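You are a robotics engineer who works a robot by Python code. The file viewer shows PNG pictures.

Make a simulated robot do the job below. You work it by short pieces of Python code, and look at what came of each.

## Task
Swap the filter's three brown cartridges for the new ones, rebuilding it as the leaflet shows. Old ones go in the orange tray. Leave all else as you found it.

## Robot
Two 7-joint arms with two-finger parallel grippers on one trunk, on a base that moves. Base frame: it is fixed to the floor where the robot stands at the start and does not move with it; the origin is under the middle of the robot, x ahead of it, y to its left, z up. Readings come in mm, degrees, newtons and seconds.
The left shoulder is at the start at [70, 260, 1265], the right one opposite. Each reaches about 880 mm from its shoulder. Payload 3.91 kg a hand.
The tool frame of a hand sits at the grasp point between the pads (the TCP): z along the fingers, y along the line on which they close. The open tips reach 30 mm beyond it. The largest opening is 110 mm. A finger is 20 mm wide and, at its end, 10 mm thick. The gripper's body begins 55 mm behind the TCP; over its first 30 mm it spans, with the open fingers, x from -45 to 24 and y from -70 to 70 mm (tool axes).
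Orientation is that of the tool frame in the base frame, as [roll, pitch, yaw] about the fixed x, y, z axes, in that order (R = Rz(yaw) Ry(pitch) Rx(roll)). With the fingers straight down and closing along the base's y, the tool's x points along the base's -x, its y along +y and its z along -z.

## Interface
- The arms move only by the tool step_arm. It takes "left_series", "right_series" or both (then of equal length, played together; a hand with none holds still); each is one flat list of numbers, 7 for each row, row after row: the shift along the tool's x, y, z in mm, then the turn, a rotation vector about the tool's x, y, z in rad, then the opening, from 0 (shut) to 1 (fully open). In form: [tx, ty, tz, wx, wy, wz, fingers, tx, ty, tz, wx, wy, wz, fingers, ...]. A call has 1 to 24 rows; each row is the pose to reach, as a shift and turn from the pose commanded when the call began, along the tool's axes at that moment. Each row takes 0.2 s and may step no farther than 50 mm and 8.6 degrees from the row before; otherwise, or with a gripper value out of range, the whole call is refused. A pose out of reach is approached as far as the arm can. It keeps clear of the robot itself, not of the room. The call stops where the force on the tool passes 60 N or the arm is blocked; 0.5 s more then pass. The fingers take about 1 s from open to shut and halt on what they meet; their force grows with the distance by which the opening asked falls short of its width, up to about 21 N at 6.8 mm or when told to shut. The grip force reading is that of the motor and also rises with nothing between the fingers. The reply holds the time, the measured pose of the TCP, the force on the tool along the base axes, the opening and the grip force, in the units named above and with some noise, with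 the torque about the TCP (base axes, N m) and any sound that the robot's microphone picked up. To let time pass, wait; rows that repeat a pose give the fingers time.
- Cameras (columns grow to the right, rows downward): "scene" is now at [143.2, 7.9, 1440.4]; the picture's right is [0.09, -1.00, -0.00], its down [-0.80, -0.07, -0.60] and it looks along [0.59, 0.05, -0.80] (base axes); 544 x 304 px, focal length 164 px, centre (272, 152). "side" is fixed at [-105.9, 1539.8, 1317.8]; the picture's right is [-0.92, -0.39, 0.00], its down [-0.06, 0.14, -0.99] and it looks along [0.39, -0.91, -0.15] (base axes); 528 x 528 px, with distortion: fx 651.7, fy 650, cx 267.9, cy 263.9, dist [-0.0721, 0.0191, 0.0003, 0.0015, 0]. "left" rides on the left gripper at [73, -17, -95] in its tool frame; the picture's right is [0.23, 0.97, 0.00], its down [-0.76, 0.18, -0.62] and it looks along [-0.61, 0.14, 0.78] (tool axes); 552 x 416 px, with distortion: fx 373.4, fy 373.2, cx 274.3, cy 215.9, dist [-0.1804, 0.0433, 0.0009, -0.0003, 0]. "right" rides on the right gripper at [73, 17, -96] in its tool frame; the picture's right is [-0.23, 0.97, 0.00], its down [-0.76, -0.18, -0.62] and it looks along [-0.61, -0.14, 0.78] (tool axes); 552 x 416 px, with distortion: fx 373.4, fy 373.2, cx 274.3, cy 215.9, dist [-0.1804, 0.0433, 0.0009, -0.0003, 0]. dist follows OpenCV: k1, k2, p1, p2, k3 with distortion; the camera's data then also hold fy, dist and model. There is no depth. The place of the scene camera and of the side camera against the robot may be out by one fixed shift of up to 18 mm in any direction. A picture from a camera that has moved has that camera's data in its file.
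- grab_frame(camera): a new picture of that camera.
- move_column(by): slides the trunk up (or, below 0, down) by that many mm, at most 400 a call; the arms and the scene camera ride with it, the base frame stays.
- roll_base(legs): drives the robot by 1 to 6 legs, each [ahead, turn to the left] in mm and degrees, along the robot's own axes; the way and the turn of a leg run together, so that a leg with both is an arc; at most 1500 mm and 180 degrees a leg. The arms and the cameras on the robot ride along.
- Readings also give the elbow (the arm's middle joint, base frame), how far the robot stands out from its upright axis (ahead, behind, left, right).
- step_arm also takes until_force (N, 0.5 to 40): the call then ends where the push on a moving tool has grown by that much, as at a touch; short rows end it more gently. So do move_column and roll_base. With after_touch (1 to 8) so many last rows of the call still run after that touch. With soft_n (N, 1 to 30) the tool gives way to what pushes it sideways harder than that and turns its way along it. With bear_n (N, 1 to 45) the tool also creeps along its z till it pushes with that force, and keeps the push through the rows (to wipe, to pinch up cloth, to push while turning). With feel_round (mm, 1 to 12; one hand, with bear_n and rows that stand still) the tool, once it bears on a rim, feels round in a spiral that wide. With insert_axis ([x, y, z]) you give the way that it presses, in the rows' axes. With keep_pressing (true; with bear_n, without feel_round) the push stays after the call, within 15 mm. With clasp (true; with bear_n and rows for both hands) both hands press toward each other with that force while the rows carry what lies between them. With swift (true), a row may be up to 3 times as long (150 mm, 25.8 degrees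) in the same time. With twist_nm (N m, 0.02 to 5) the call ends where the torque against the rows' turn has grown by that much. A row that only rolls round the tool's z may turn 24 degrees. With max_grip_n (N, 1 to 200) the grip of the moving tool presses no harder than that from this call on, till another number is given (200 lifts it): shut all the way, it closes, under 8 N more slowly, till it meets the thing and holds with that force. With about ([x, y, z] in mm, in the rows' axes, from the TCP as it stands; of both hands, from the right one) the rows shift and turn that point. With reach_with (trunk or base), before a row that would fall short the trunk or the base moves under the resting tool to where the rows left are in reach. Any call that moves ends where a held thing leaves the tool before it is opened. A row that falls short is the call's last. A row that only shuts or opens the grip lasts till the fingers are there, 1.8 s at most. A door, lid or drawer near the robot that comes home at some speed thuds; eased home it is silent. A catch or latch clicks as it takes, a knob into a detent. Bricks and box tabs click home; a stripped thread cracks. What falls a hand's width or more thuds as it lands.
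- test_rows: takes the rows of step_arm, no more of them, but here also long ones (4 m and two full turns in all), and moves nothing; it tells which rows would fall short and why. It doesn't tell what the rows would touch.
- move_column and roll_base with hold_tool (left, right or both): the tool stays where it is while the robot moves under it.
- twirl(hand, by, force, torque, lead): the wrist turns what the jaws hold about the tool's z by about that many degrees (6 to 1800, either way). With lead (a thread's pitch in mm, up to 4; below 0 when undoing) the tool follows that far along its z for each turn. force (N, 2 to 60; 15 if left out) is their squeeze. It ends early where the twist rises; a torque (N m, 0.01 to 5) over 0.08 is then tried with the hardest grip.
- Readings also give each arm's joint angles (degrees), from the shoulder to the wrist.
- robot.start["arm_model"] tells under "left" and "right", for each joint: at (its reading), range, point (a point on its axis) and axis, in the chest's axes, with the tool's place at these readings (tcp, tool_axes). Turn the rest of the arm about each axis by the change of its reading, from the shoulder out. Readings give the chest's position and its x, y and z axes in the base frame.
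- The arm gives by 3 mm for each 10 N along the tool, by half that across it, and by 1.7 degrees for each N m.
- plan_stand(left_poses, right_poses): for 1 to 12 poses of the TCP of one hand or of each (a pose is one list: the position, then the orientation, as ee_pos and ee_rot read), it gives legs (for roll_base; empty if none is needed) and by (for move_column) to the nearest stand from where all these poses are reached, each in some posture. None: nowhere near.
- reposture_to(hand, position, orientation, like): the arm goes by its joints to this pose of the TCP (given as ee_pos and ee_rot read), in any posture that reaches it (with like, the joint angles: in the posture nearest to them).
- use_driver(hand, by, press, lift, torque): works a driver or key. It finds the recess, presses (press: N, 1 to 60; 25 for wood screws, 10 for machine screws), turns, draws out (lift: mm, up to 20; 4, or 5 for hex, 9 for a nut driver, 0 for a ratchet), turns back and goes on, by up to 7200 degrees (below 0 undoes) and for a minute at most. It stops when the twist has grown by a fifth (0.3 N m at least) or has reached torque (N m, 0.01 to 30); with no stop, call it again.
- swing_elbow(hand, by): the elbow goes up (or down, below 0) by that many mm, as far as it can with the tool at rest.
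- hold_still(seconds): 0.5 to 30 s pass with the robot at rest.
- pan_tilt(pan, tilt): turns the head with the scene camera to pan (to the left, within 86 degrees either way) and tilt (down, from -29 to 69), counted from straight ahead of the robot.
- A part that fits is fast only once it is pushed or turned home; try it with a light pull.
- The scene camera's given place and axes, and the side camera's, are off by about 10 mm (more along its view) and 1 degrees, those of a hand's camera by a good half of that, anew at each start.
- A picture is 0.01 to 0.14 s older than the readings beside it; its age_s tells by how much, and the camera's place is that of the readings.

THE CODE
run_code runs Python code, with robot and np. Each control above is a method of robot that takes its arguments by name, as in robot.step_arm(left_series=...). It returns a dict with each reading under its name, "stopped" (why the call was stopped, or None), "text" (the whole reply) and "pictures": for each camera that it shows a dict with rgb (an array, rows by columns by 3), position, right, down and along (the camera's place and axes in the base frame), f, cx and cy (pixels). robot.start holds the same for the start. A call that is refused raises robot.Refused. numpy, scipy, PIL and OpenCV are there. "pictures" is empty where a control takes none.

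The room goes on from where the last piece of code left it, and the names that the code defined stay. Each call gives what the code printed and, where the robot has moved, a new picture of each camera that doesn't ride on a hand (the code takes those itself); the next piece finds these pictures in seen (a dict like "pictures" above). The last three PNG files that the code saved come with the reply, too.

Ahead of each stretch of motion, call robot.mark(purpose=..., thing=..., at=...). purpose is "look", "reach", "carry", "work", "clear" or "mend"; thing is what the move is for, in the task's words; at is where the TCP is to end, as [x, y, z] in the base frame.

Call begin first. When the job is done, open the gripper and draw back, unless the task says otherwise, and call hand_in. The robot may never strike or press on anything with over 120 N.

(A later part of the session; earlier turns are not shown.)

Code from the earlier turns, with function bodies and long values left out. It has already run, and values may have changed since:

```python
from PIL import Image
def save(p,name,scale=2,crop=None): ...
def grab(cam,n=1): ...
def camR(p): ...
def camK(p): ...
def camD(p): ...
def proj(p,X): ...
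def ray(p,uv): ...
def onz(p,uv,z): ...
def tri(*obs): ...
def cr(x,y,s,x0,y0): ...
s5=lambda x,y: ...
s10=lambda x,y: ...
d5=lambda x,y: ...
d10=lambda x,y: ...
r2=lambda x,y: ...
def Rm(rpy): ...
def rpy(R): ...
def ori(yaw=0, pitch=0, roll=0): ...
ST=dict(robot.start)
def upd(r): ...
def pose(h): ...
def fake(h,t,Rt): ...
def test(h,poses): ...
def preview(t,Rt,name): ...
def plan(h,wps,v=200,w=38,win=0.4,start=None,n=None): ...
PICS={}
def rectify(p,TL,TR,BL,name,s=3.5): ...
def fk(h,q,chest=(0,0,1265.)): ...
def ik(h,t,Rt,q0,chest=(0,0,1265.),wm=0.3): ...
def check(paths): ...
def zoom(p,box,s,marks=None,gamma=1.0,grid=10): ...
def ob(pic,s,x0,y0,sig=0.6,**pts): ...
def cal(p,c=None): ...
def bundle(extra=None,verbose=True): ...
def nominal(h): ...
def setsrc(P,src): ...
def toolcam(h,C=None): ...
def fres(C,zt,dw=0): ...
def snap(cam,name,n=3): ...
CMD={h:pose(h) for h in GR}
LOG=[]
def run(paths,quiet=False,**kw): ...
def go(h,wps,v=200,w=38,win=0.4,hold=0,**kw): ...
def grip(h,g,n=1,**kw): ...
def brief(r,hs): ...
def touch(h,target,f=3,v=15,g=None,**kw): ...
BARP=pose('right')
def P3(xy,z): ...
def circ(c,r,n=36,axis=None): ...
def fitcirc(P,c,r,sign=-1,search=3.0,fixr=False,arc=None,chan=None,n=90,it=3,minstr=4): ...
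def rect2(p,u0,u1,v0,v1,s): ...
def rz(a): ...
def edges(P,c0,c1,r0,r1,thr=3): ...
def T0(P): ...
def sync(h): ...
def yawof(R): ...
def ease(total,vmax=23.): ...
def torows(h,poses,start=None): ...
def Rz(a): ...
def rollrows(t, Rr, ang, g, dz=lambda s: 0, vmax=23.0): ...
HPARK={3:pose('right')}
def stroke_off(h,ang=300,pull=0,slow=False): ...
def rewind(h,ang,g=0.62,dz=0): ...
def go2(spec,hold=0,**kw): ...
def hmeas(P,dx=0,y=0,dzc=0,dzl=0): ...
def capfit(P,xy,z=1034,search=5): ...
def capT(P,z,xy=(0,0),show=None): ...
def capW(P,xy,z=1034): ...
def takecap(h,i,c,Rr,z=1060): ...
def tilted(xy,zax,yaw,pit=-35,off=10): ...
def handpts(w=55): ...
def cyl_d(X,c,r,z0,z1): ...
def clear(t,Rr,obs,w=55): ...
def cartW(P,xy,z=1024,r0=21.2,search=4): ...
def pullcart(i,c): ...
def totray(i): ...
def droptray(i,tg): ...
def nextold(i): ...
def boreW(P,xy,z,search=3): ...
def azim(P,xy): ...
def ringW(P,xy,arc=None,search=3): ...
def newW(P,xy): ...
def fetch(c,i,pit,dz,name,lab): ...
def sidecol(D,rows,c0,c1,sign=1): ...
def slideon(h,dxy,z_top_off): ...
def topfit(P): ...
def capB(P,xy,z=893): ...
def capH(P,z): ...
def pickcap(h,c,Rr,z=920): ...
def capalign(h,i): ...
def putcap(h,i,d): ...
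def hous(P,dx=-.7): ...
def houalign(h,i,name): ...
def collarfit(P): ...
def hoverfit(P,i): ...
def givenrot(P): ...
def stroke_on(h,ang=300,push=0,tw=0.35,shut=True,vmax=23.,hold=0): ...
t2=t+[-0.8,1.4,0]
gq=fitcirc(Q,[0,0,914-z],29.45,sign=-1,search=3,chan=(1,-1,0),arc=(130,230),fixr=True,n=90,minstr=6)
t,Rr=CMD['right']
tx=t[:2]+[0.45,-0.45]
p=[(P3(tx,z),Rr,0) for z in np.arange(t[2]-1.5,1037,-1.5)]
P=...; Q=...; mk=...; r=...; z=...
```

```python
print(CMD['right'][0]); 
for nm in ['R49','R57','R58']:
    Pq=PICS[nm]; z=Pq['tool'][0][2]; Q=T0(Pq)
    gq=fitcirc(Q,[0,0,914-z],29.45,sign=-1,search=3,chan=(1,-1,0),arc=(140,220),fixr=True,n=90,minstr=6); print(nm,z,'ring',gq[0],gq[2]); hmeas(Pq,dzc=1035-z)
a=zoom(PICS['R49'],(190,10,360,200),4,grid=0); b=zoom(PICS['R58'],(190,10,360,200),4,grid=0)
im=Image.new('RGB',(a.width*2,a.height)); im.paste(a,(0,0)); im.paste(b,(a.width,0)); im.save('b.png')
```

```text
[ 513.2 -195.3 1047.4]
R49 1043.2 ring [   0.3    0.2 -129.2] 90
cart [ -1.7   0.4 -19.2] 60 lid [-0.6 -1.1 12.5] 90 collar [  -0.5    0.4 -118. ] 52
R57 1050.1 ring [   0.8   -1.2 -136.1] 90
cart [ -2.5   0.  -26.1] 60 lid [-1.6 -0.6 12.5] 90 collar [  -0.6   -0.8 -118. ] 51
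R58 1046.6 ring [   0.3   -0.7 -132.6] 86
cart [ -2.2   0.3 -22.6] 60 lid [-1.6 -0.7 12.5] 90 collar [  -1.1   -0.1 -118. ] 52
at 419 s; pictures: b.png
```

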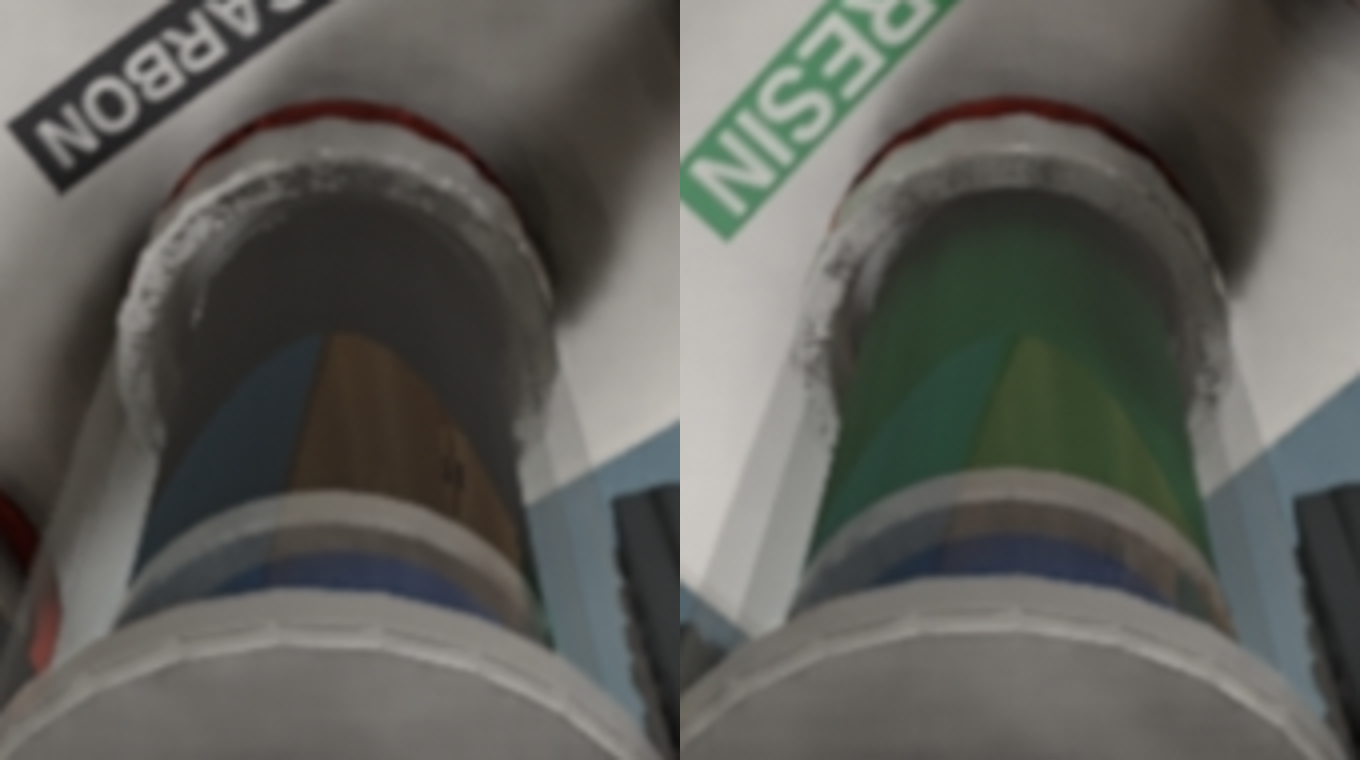

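```python
robot.mark(purpose='work',thing='screw the RESIN housing down',at=[513,-195,1035])
t,Rr=CMD['right']; t=np.array([t[0],t[1],1046.0])
A=285*ease(285)
p=[(t+[0,0,0.3],Rr,0),(t+[0,0,-0.7],Rr,0),(t+[0,0,-1.2],Rr,0)]+[(t+[0,0,-1.2]+Rr[:,2]*(3*a/360),Rr@Rz(a),0) for a in A]
print(check({'right':p}))
r=run({'right':p},bear_n=5,twist_nm=0.35)
P=snap('right','R59',3); z=pose('right')[0][2]; Q,mk=hmeas(P,dzc=1035-z)
zoom(P,(150,0,400,260),4,marks=mk,grid=0).save('a.png')
```

```text
every row is in reach
right pos [ 513.5 -192.9 1042.1] rpy [-0.1 -0.2 30.4] F [-2.2, 2.3, 3.3] M [-0.06, 0.06, 0.02] w 56.0 gf 20.8 q [101  28 -98 104 -85   8 136]
   t 423.1 cz 1264.8 stopped: None 
cart [ -2.3   0.4 -18.1] 60 lid [-1.5 -0.8 12.5] 84 collar [  -1.2   -0.2 -118. ] 60
at 423 s; pictures: scene, side, a.png
```

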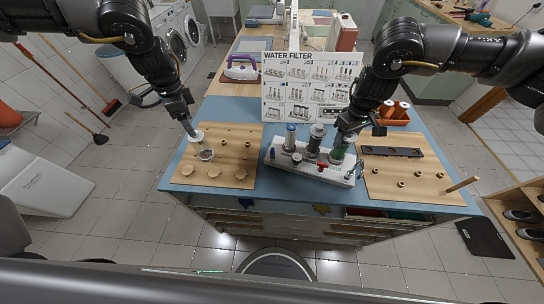

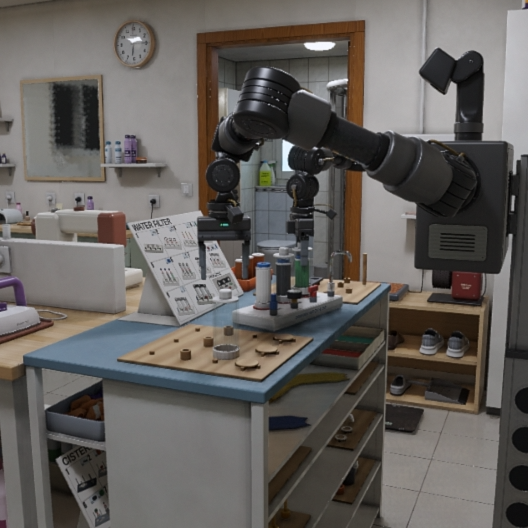

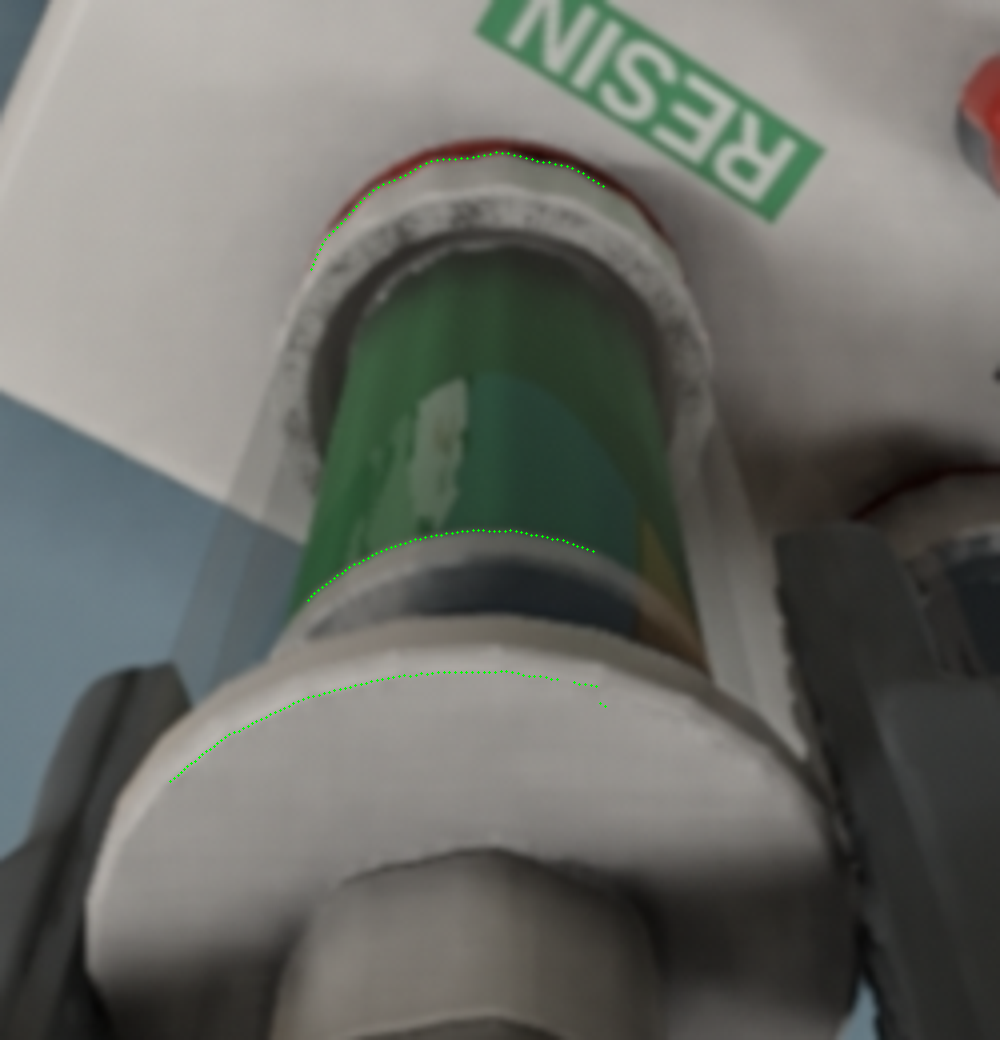

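```python
print(CMD['right'][0],yawof(CMD['right'][1]))
for k in range(2):
    r=rewind('right',285,dz=0.8 if k==0 else 0)
    r=stroke_on('right',285,push=0.5 if k==0 else 0)
    P=snap('right','R6%d'%k,3); hmeas(P,dzc=1035-pose('right')[0][2])
    if r['stopped']: break
Q,mk=hmeas(P)
zoom(P,(150,0,400,260),4,marks=mk,grid=0).save('a.png')
```

```text
[ 513.8 -193.2 1041.1] 30.400000000000006
right pos [ 513.9 -193.9 1040.8] rpy [  0.    0.  -45.1] F [0.4, -0.1, -1.1] M [-0.01, -0.01, 0.0] w 68.2 gf 0.0 q [ 118   22 -127  107  -58   17 -143]
   t 427.7 cz 1263.4 stopped: None 
right pos [ 512.5 -193.7 1037.1] rpy [ 0.   0.  29.8] F [-1.1, 2.5, -0.7] M [-0.01, 0.02, 0.03] w 56.7 gf 21.4 q [ 109   26 -112  106  -72   13  139]
   t 431.4 cz 1263.7 stopped: None 
cart [ -2.4   0.5 -13.1] 60 lid [-0.3 -1.1 12.5] 87 collar [  -0.1   -0.5 -118. ] 58
right pos [ 512.7 -194.1 1039. ] rpy [  0.1   0.  -44.9] F [0.7, -0.2, -0.1] M [-0.02, 0.01, 0.02] w 68.7 gf 0.0 q [ 116   22 -125  107  -60   16 -144]
   t 435.2 cz 1263.0 stopped: None 
right pos [ 512.4 -191.9 1037.4] rpy [-0.2  0.  30. ] F [-0.6, 4.5, -0.4] M [-0.07, 0.0, 0.05] w 55.7 gf 21.3 q [ 110   25 -114  106  -70   13  139]
   t 438.9 cz 1264.8 stopped: None 
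cart [ -1.6   0.1 -13.4] 60 lid [-0.8 -1.  12.5] 88 collar [  -0.5   -0.4 -118. ] 57
cart [ -2.8   0.5 -11. ] 60 lid [-0.8 -1.  12.5] 88 collar [  -0.5   -0.4 -118. ] 57
at 439 s; pictures: scene, side, a.png
```

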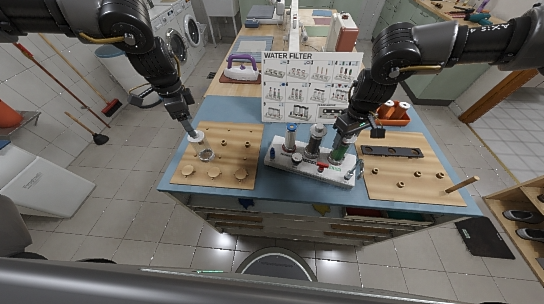

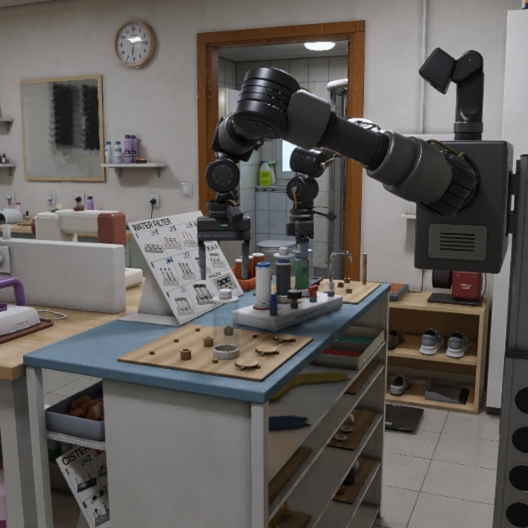

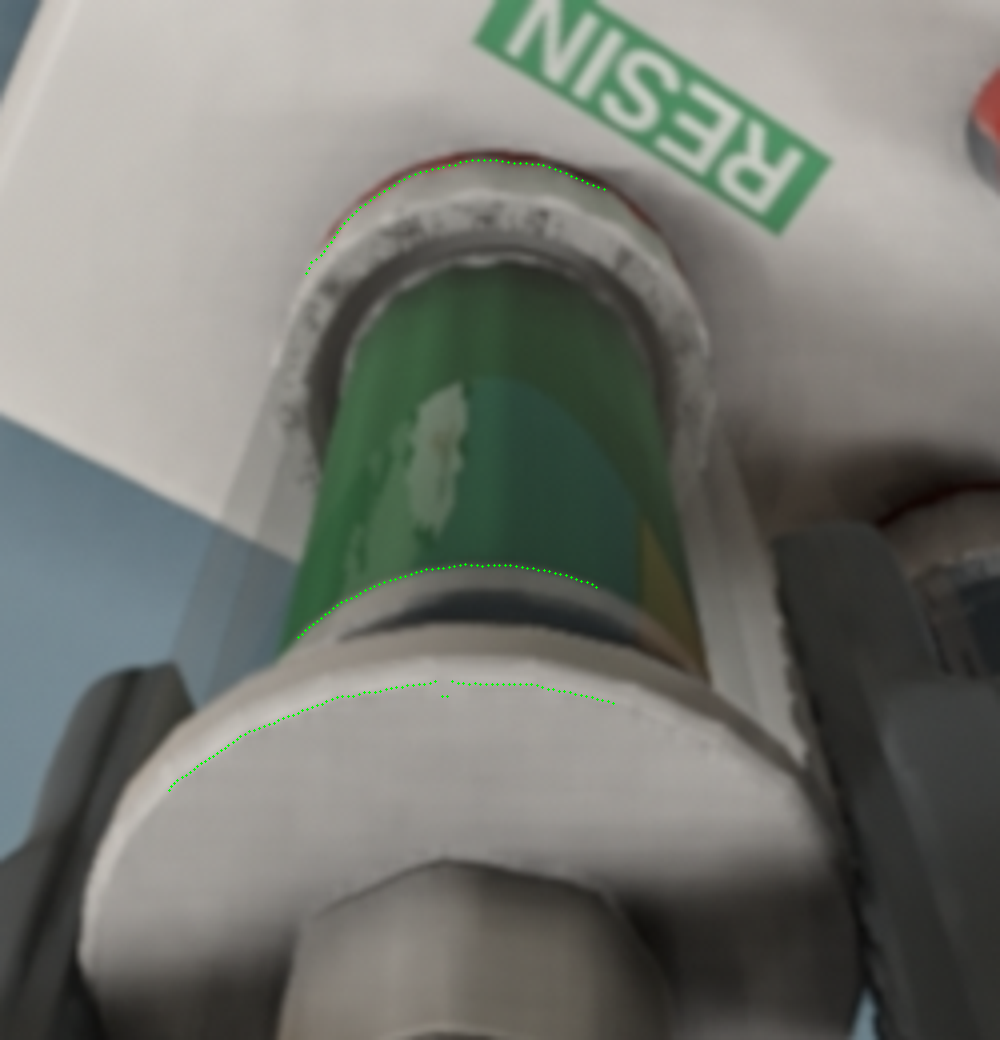

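```python
def last_on(h,fast,step=5.,tw=0.5,nslow=12):
    t,Rr=CMD[h]; w=np.r_[.45,.85,np.ones(max(int(np.ceil(fast/23.))-2,1)),.75,.45]; A=list(fast*np.cumsum(w)/w.sum()); A+=[fast+step*(i+1) for i in range(min(nslow,23-len(A)))]
    p=[(t,Rr,0)]+[(t+Rr[:,2]*(3*a/360),Rr@Rz(a),0) for a in A]
    c=check({h:p})
    if not c.startswith('every row is in reach'): raise RuntimeError(c)
    print(np.round(A)); return run({h:p},twist_nm=tw)
t,Rr=CMD['right']; t=t+[0,0.5,0]
r=run({'right':[(t,Rr,0.62)]+rollrows(t,Rr,280,0.62)})
r=last_on('right',210)
P=snap('right','R62',3); Q,mk=hmeas(P,dx=0.8)
zoom(P,(150,0,400,260),4,marks=mk,grid=0).save('a.png')
```

```text
right pos [ 513.2 -193.4 1035.5] rpy [ -0.1   0.1 -49.7] F [-0.3, -0.6, -0.2] M [0.0, 0.01, 0.03] w 67.7 gf 0.0 q [ 117   22 -127  107  -58   16 -138]
   t 443.0 cz 1263.0 stopped: None 
[  9.  26.  46.  66.  86. 106. 126. 146. 166. 186. 201. 210. 215. 220. 225. 230. 235. 240. 245. 250. 255. 260. 265.]
right pos [ 512.6 -193.5 1032.9] rpy [-0.1  0.  76.8] F [0.6, -1.0, -0.6] M [0.14, 0.88, -0.18] w 56.0 gf 19.5 q [ 108   26 -112  106  -72   12   92]
   t 447.8 cz 1264.2 stopped: stopped in row 20 (right hand): the torque grew by the amount asked; the commanded pose is now the measured one ['stopped in row 20 (right hand): the torque grew by the amount asked; the commanded pose is now the measured one']
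cart [  0.1  -0.5 -11. ] 60 lid [ 1.1 -1.3 12.5] 88 collar [   1.4   -0.7 -118. ] 57
at 448 s; pictures: scene, side, a.png
```

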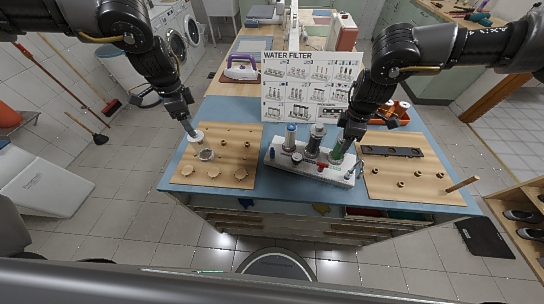

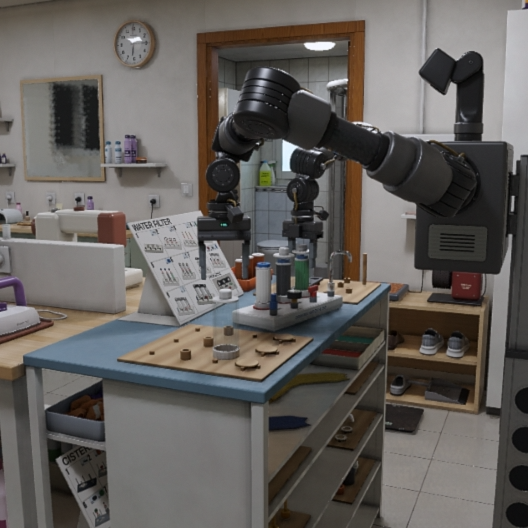

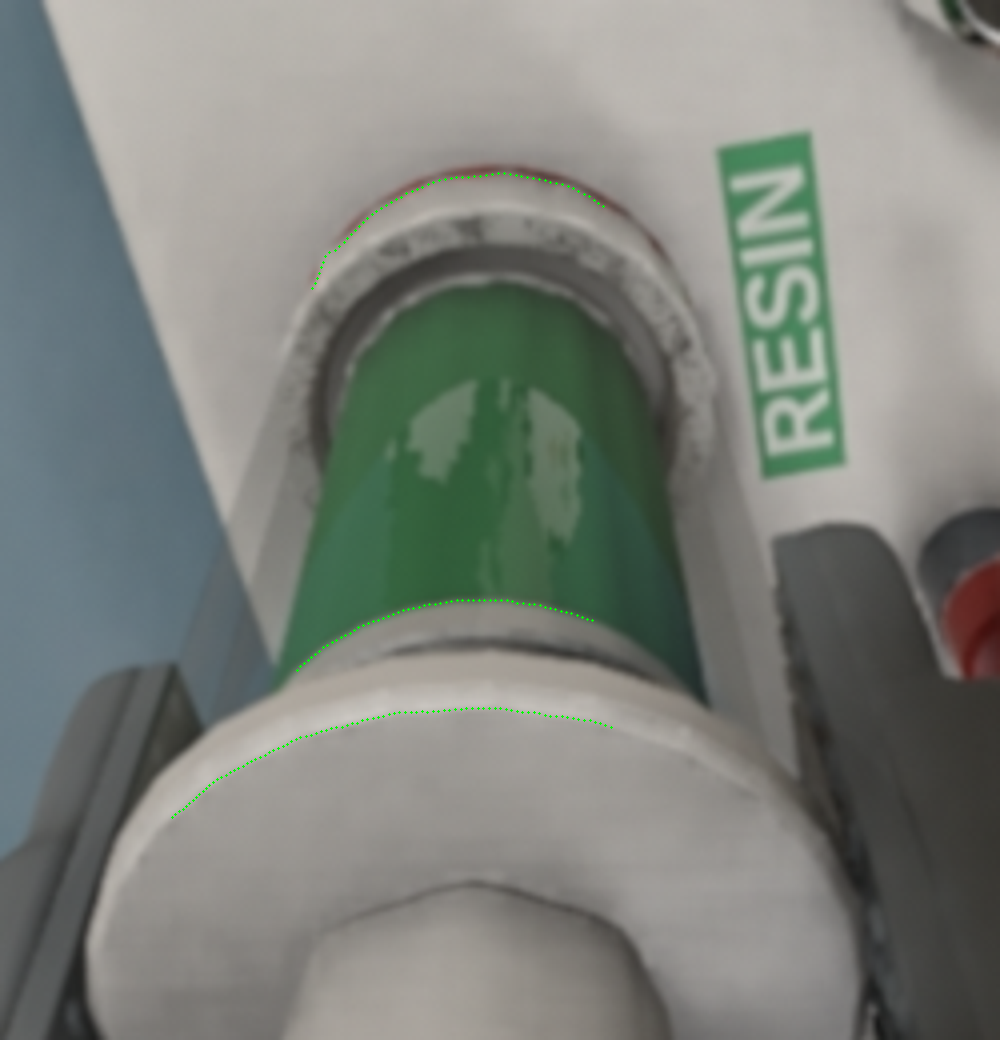

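```python
t,Rr=CMD['right']
r=run({'right':[(t,Rr@Rz(a),0) for a in (2,4,5,5,5,5)]})
S=snap('scene','S62',3)
a=zoom(PICS['S53'],(255,115,375,195),8,grid=0); b=zoom(S,(255,115,375,195),8,grid=0)
im=Image.new('RGB',(a.width,a.height*2)); im.paste(a,(0,0)); im.paste(b,(0,a.height)); im.save('b.png')
P=snap('right','R63',3); Q,mk=hmeas(P,dx=0.8)
```

```text
right pos [ 512.7 -193.2 1032.8] rpy [-0.1  0.1 73.1] F [0.2, -0.5, -0.3] M [-0.05, 0.1, 0.52] w 55.9 gf 19.8 q [ 110   25 -116  106  -69   13   96]
   t 449.0 cz 1263.2 stopped: None 
cart [ -0.1  -0.5 -11. ] 60 lid [ 0.9 -1.3 12.5] 89 collar [   1.1   -0.7 -118. ] 59
at 449 s; pictures: scene, side, b.png
```

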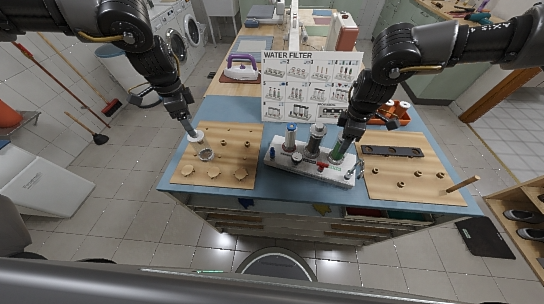

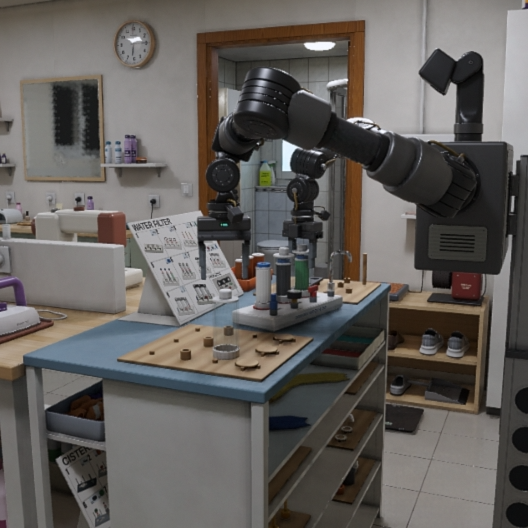

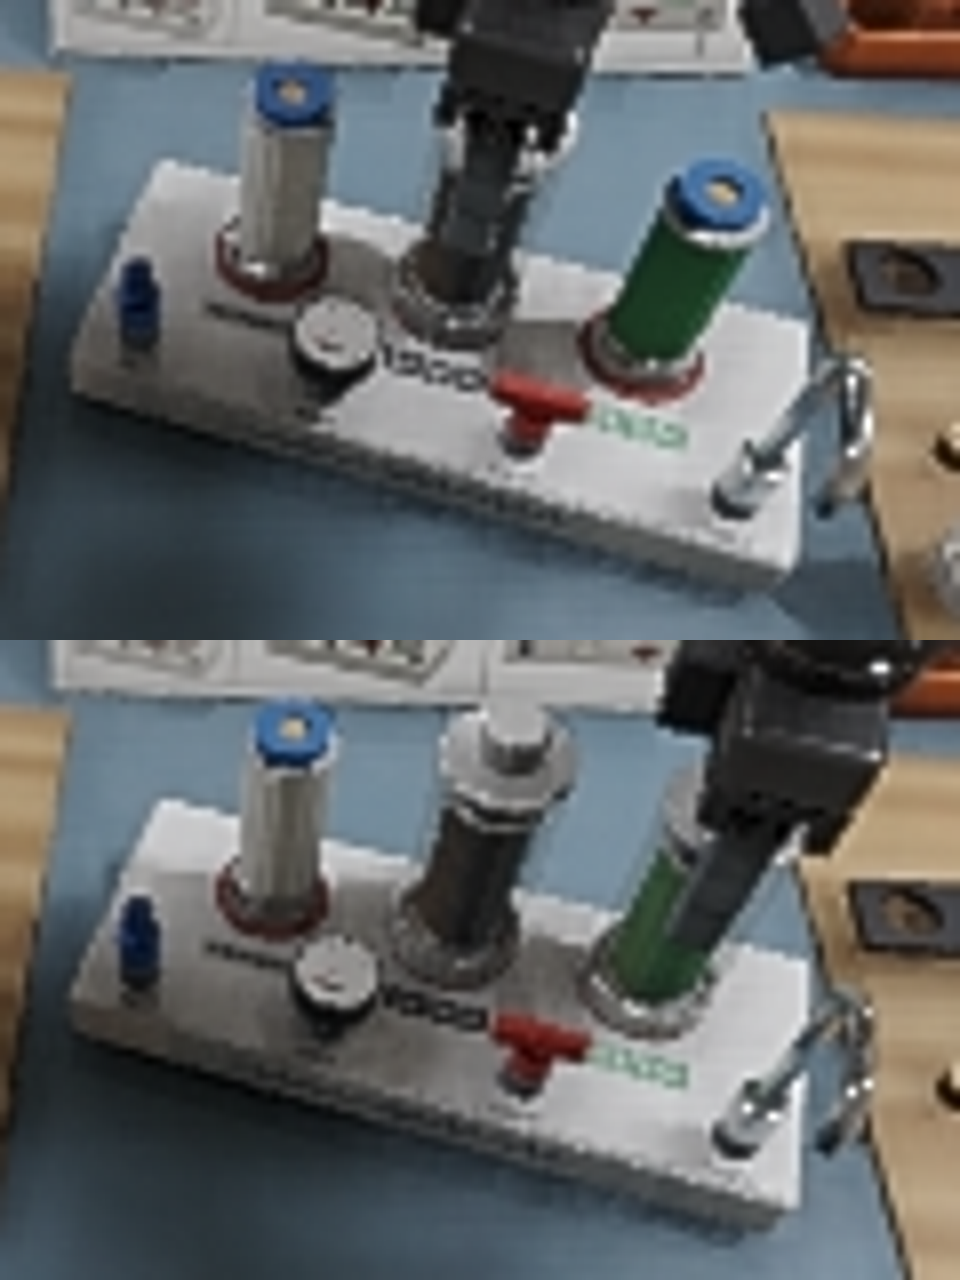

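```python
robot.mark(purpose='clear',thing='RESIN housing',at=[582.5,-388.3,1010])
r=grip('right',0.66,2)
sync('right'); t,Rr=CMD['right']
print(BARP[0] if isinstance(BARP,tuple) else BARP)
bp=np.array([582.5,-388.3])
wps=[(P3(t[:2],1085),ori(-280),0.66,160),(P3(t[:2]+[3,-8],1116),ori(-262),0.66),(P3((t[:2]+bp)/2,1112),ori(-180),0.6),(P3(bp+[-4,12],1060),ori(-102),0.56),(P3(bp,1000),ori(-89.7),0.56,140)]
r=go('right',wps,v=200,w=85,swift=True)
P=snap('left','L64',4)
h1=np.array(HPARK[1][0]); o=fitcirc(P,P3(h1[:2],1014),28.7,search=4); print(o[:3],pose('left')[0],CMD['left'][0],yawof(pose('left')[1]))
zoom(P,(0,0,552,416),2,marks=[o[3]],grid=0).save('a.png')
P2=snap('right','R64',4); zoom(P2,(0,0,552,416),2,grid=0).save('b.png')
```

```text
right pos [ 512.9 -193.3 1032.7] rpy [ 0.1 -0.  72.7] F [0.5, 0.0, -0.9] M [-0.01, -0.01, -0.02] w 72.9 gf 0.1 q [ 110   25 -116  106  -69   13   97]
   t 449.8 cz 1263.2 stopped: None 
[ 582.5 -388.3  922.6]
right pos [ 581.  -389.4 1001. ] rpy [  0.1  -0.1 -89.8] F [-0.4, -0.6, -0.8] M [-0.01, 0.0, 0.04] w 61.7 gf 0.1 q [ 108   39 -127   83  -67   17 -137]
   t 453.7 cz 1264.1 stopped: None 
(array([ 504.1,  319.6, 1014. ]), np.float64(28.3995617630236), 82) [ 506.4  318.4 1089. ] [ 506.   318.3 1089.4] -60.1
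at 454 s; pictures: scene, side, a.png, b.png
```

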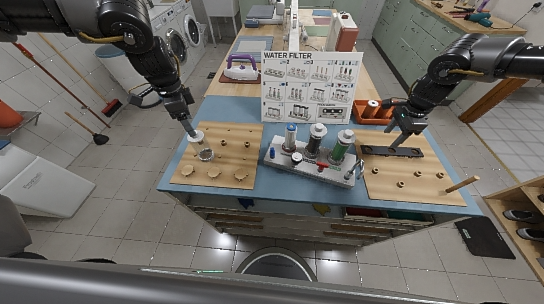

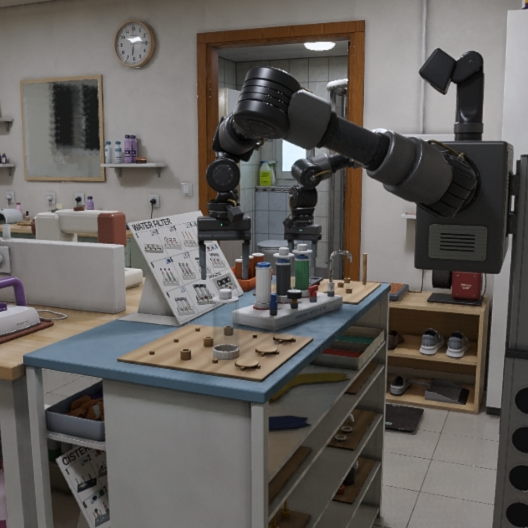

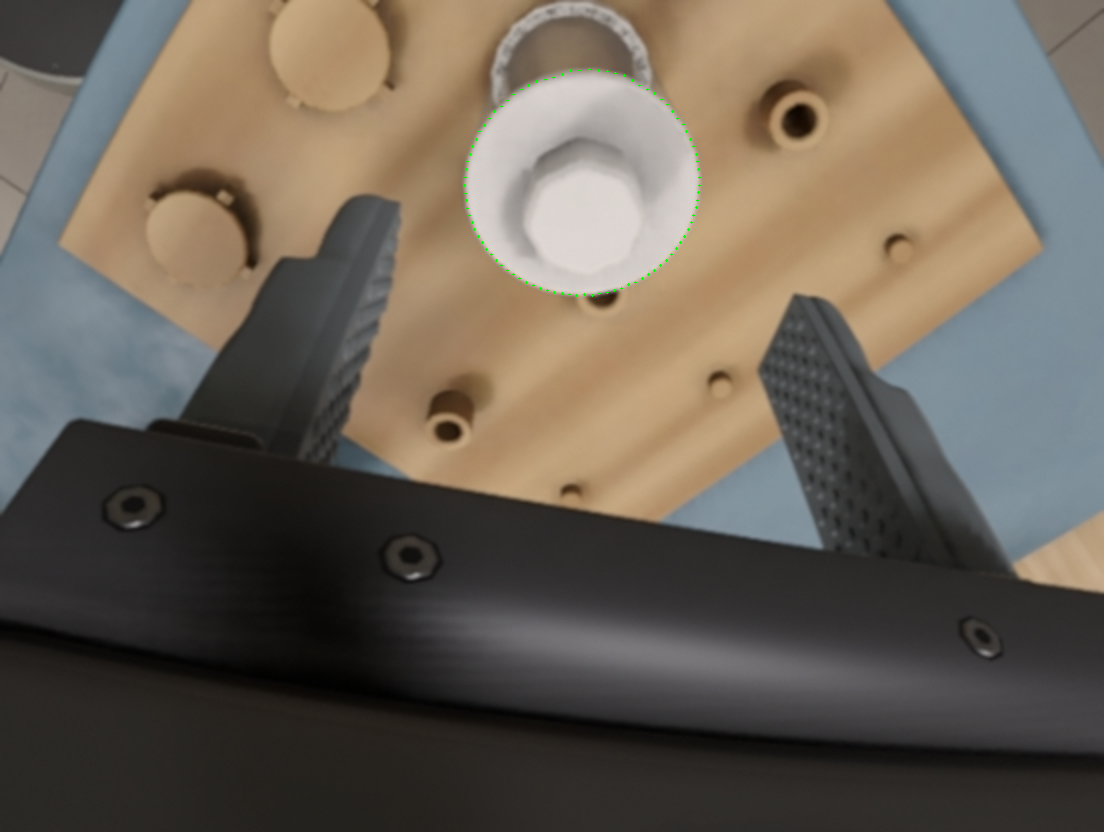

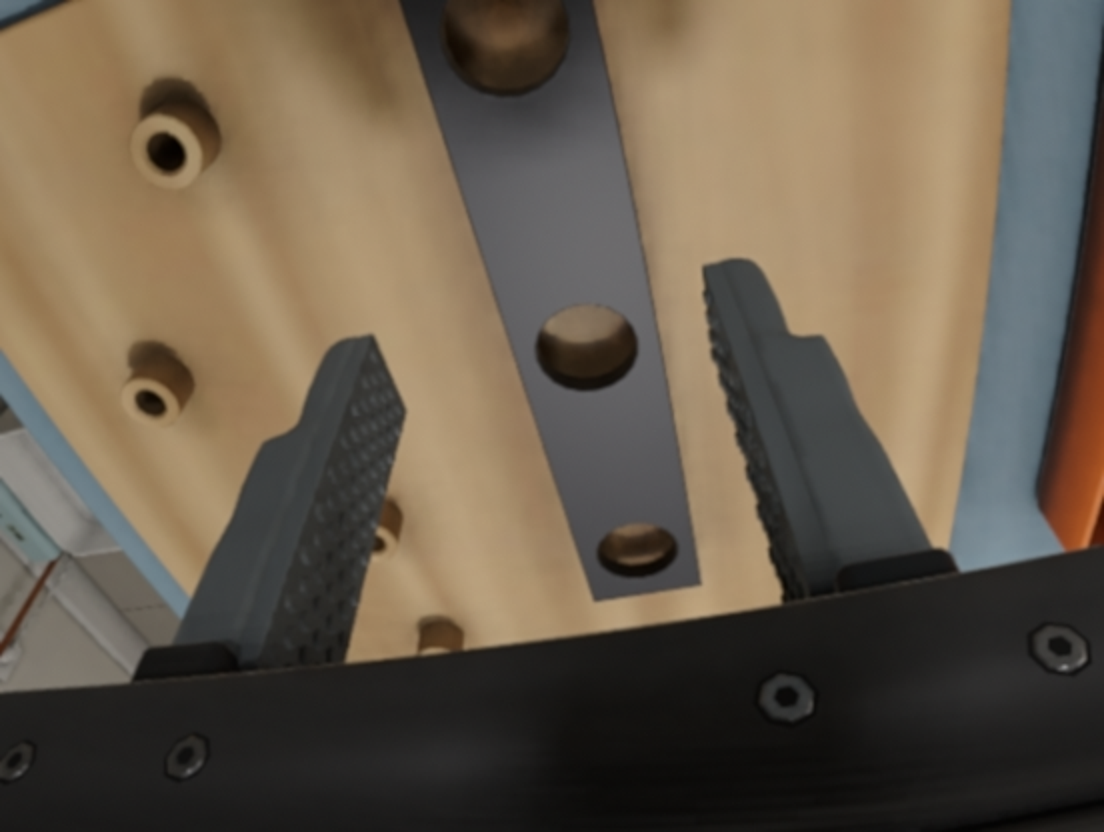

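```python
robot.mark(purpose='reach',thing='clear housing for SEDIMENT',at=[503.5,319.3,1002])
sync('left'); tg=np.array([503.5,319.3])
r=go('left',[(P3(tg,1060),ori(300),0.67,130),(P3(tg,1002),ori(300),0.64,110)])
P=snap('left','L65',3)
Q,mk,l,c=hous(P)
zoom(P,(100,0,450,330),3,marks=mk,grid=0).save('a.png')
print([k for k in PICS if k.startswith('L')])
```

```text
left pos [ 504.8  319.2 1002.2] rpy [  0.1   0.  -60.1] F [-0.1, -0.2, 0.5] M [0.02, 0.02, -0.04] w 70.2 gf 0.0 q [ 111   40 -124  108  -66    9   94]
   t 455.6 cz 1264.3 stopped: None 
in hand: lid [-1.2  0.5 12.5] 90 collar [   0.1    1.4 -118. ] 28
['L0', 'L1', 'L2', 'L3', 'L4', 'L5', 'L6', 'L7', 'L8', 'L9', 'L10', 'L11', 'L12', 'L13', 'L14', 'L15', 'L16', 'L17', 'L18', 'L19', 'L20', 'L21', 'L22', 'L23', 'L24', 'L25', 'L26', 'L27', 'L28', 'L29', 'L30', 'L31', 'L64', 'L65']
at 456 s; pictures: scene, side, a.png
```

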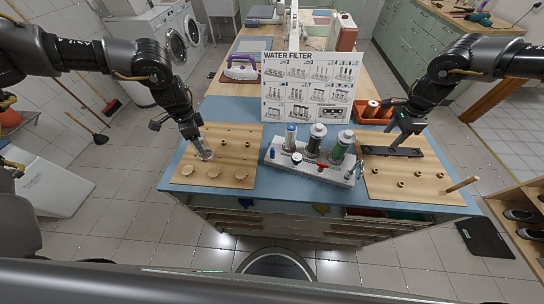

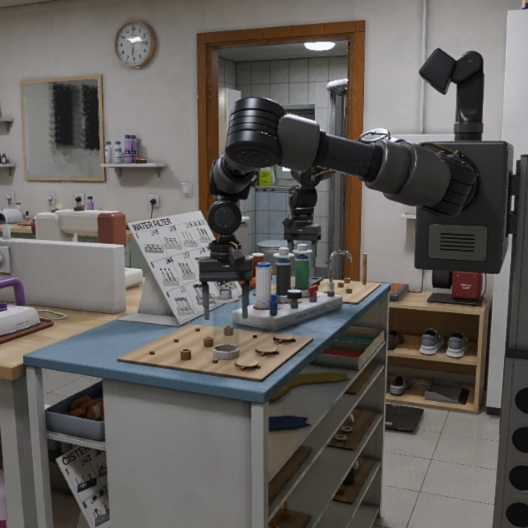

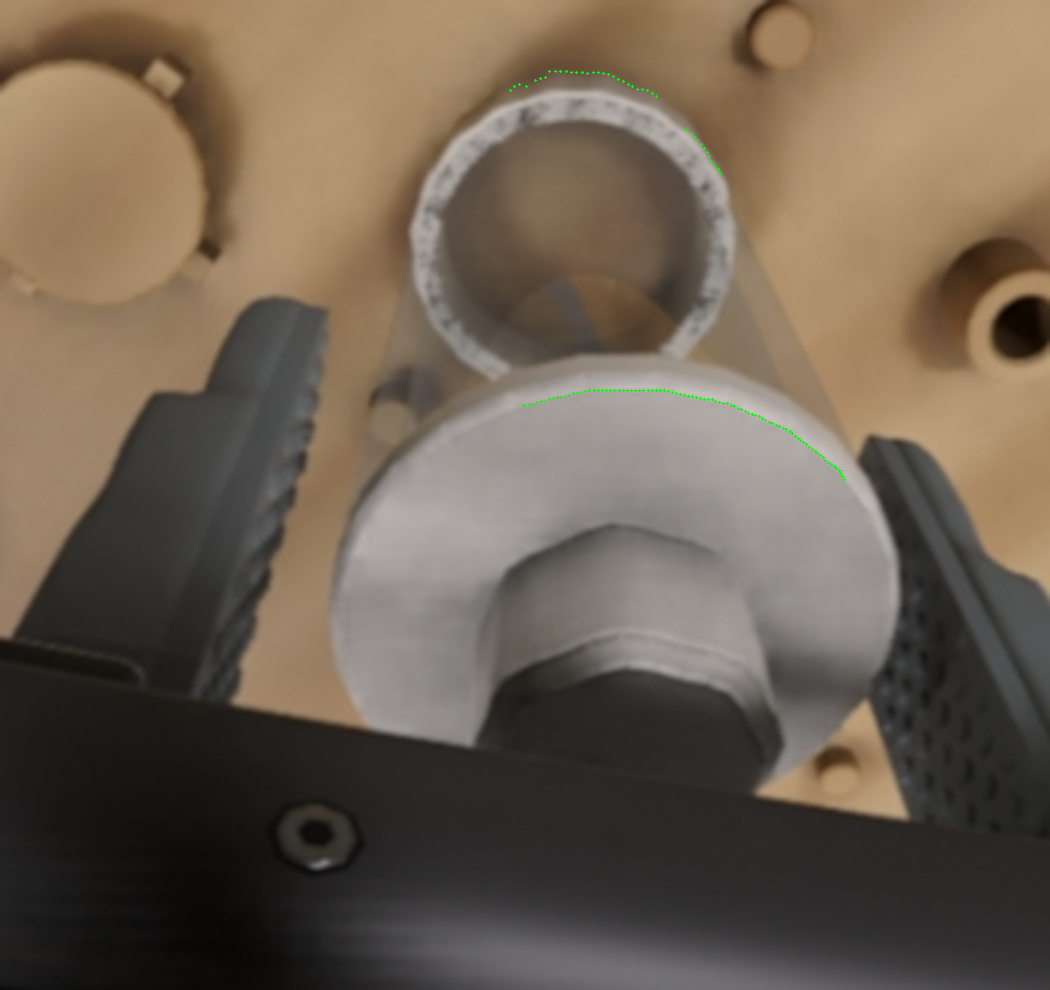

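```python
r=grip('left',0,1)
robot.mark(purpose='carry',thing='clear housing onto the SEDIMENT seat',at=[558.3,-14.8,1044])
if 54.5<ST['left_grip_width']<57.5:
    t,Rr=CMD['left']
    wps=[(P3(t[:2],1035),None,0,110),(P3(t[:2]+[6,-40],1130),ori(305),0),(P3([535,130],1185),ori(318),0),(P3([556,-2],1186),ori(329),0),(P3([558.3,-14.8],1164),ori(330),0,100)]
    r=go('left',wps,v=200)
    P=snap('left','L66',4)
    g,cp,co=hoverfit(P,1); hous(P)
    zoom(P,(100,0,450,330),3,marks=[g[3],co[3],cp[3]],grid=0).save('a.png')
```

```text
left pos [ 504.7  319.  1001.7] rpy [  0.    0.  -60.1] F [-0.1, 0.1, 0.4] M [-0.01, 0.03, 0.04] w 56.5 gf 20.9 q [ 111   40 -124  108  -66    9   94]
   t 456.8 cz 1264.3 stopped: None 
left pos [ 516.   245.5 1141.8] rpy [ -0.   -0.4 -51.6] F [-0.1, 0.3, 0.2] M [-0.04, 0.01, 0.0] w 0.0 gf 10.9 q [ 125   30 -119  105  -72   27  110]
   t 458.8 cz 1263.8 stopped: stopped in row 8 (left hand): the held thing left the tool; the commanded pose is now the measured one ['stopped in row 8 (left hand): the held thing left the tool; the commanded pose is now the measured one']
ring [559.6 -19.5 914. ] 84
cap [ 559.6  -19.5 1034. ] 0
collar top [ 517.4  244.5 1041.3] 27.02 6
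in hand: lid [-2.1 -1.9 12.5] 22 collar [  -0.2    2.8 -118. ] 18
at 459 s; pictures: scene, side, a.png
```

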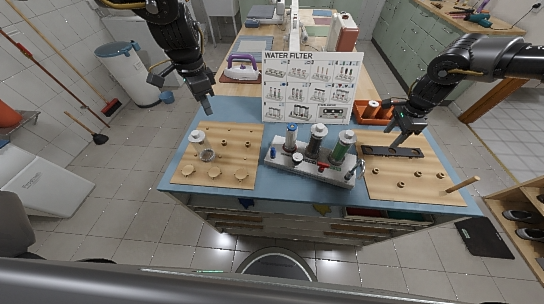

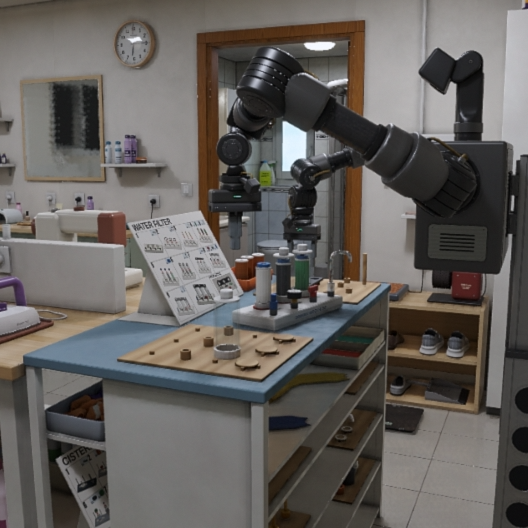

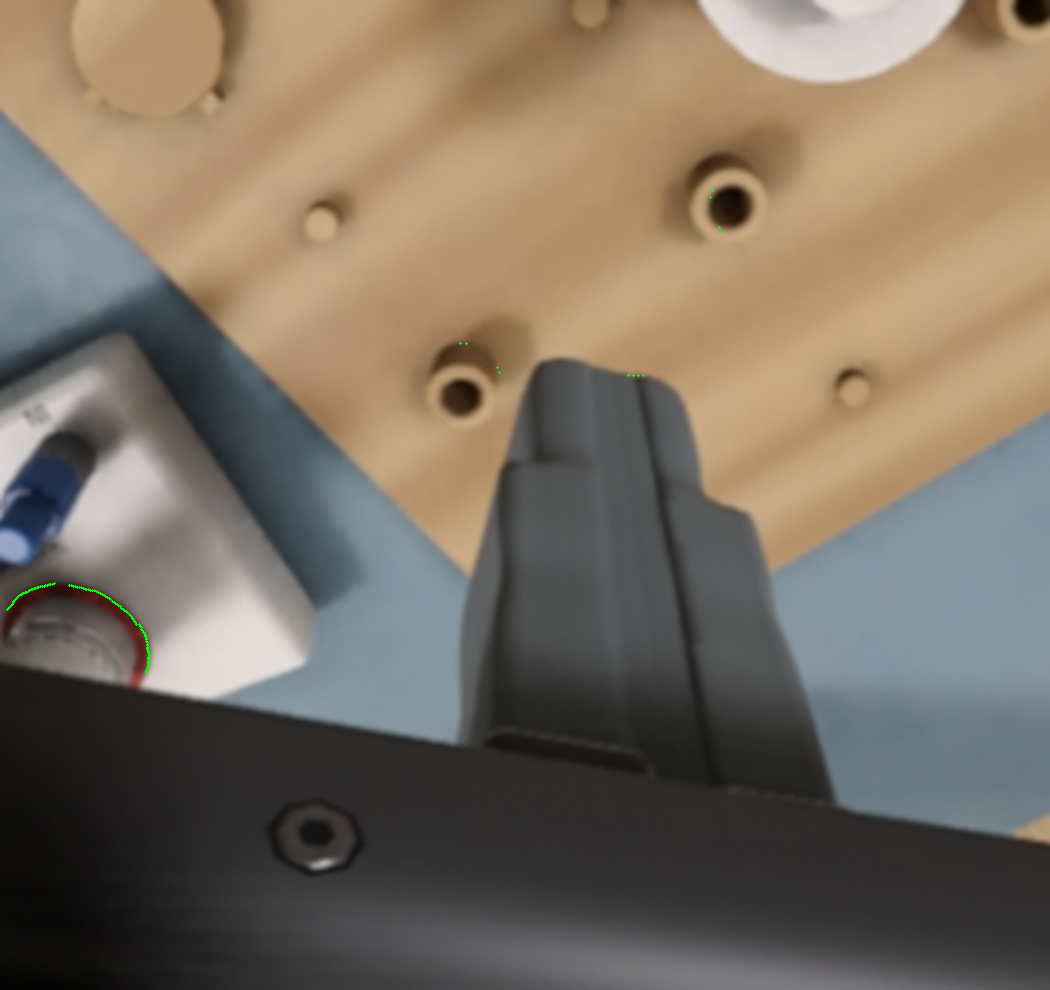

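```python
print(LOG[-1]['text']); print(LOG[-2]['text'])
S=snap('scene','S66',3); D=snap('side','D66',3)
a=zoom(PICS['S62'],(165,115,275,195),8,grid=0); b=zoom(S,(165,115,275,195),8,grid=0)
im=Image.new('RGB',(a.width,a.height*2)); im.paste(a,(0,0)); im.paste(b,(0,a.height)); im.save('b.png')
zoom(D,(150,250,330,390),6,grid=0).save('c.png')
P=PICS['L66']; o=fitcirc(P,P3([504.1,319.6],1014),28.4,search=6,fixr=True); print(o[:3])
zoom(P,(0,0,552,416),2,marks=[o[3]],grid=0).save('a.png')
```

```text
t: 458.8
left_ee_pos: [516.0, 245.5, 1141.8]
left_ee_rot: [-180.0, 0.4, 128.4]
left_wrist_force: [-0.1, 0.3, 0.2]
left_moment: [-0.04, 0.01, 0.0]
left_grip_width: 0.0
left_grasp_force: 10.9
left_joint angles: [125.4, 29.7, -118.8, 105.2, -72.4, 26.6, 110.2]
left_elbow: [356.1, 423.8, 1449.2]
right_ee_pos: [580.9, -385.7, 1002.7]
right_ee_rot: [180.0, 0.2, 90.1]
right_wrist_force: [1.3, 0.0, -0.8]
right_moment: [-0.02, 0.01, -0.03]
right_grip_width: 61.7
right_grasp_force: 0.0
right_joint angles: [108.2, 38.7, -126.6, 83.1, -66.8, 16.8, -136.8]
right_elbow: [373.4, -473.8, 1342.4]
left joints allow a turn about the tool's z of: [290.0, -60.0]
trunk travel left (down, up): [-774.0, 166.0]
robot x, y, heading: [-3.5, -0.6, 0.0]
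stands out: [637.0, 284.0, 505.0, 557.0]
chest position: [-0.6, 2.8, 1263.8]
chest axes: [[1.0, 0.0001, 0.0001], [-0.0001, 1.0, -0.0033], [-0.0001, 0.0033, 1.0]]
head pan, tilt: [4.9, 53.4]
stopped in row 8 (left hand): the held thing left the tool; the commanded pose is now the measured one
t: 456.8
left_ee_pos: [504.7, 319.0, 1001.7]
left_ee_rot: [-180.0, 0.0, 119.9]
left_wrist_force: [-0.1, 0.1, 0.4]
left_mean force: [0.0, 0.0, 0.11]
left_moment: [-0.01, 0.03, 0.04]
left_grip_width: 56.5
left_grasp_force: 20.9
left_joint angles: [111.0, 40.5, -124.4, 107.8, -65.8, 9.2, 94.3]
left_elbow: [358.4, 486.6, 1353.9]
right_ee_pos: [581.5, -389.2, 1000.9]
right_ee_rot: [180.0, 0.1, 90.1]
right_wrist_force: [0.1, -1.0, 0.5]
right_mean force: [-0.12, -0.14, 0.2]
right_moment: [0.03, 0.03, 0.02]
right_grip_width: 61.7
right_grasp_force: 0.2
right_joint angles: [108.2, 38.7, -126.6, 83.1, -66.8, 16.8, -136.8]
right_elbow: [373.4, -473.8, 1342.4]
left joints allow a turn about the tool's z of: [270.0, -80.0]
trunk travel left (down, up): [-773.0, 167.0]
robot x, y, heading: [-3.5, -0.6, 0.0]
stands out: [637.0, 284.0, 567.0, 561.0]
chest position: [1.1, -0.4, 1264.3]
chest axes: [[1.0, 0.0, -0.0002], [0.0, 1.0, 0.0], [0.0002, 0.0, 1.0]]
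head pan, tilt: [4.9, 53.4]
(array([ 503.5,  316.8, 1014. ]), 28.4, 30)
at 459 s; pictures: b.png, c.png, a.png
```

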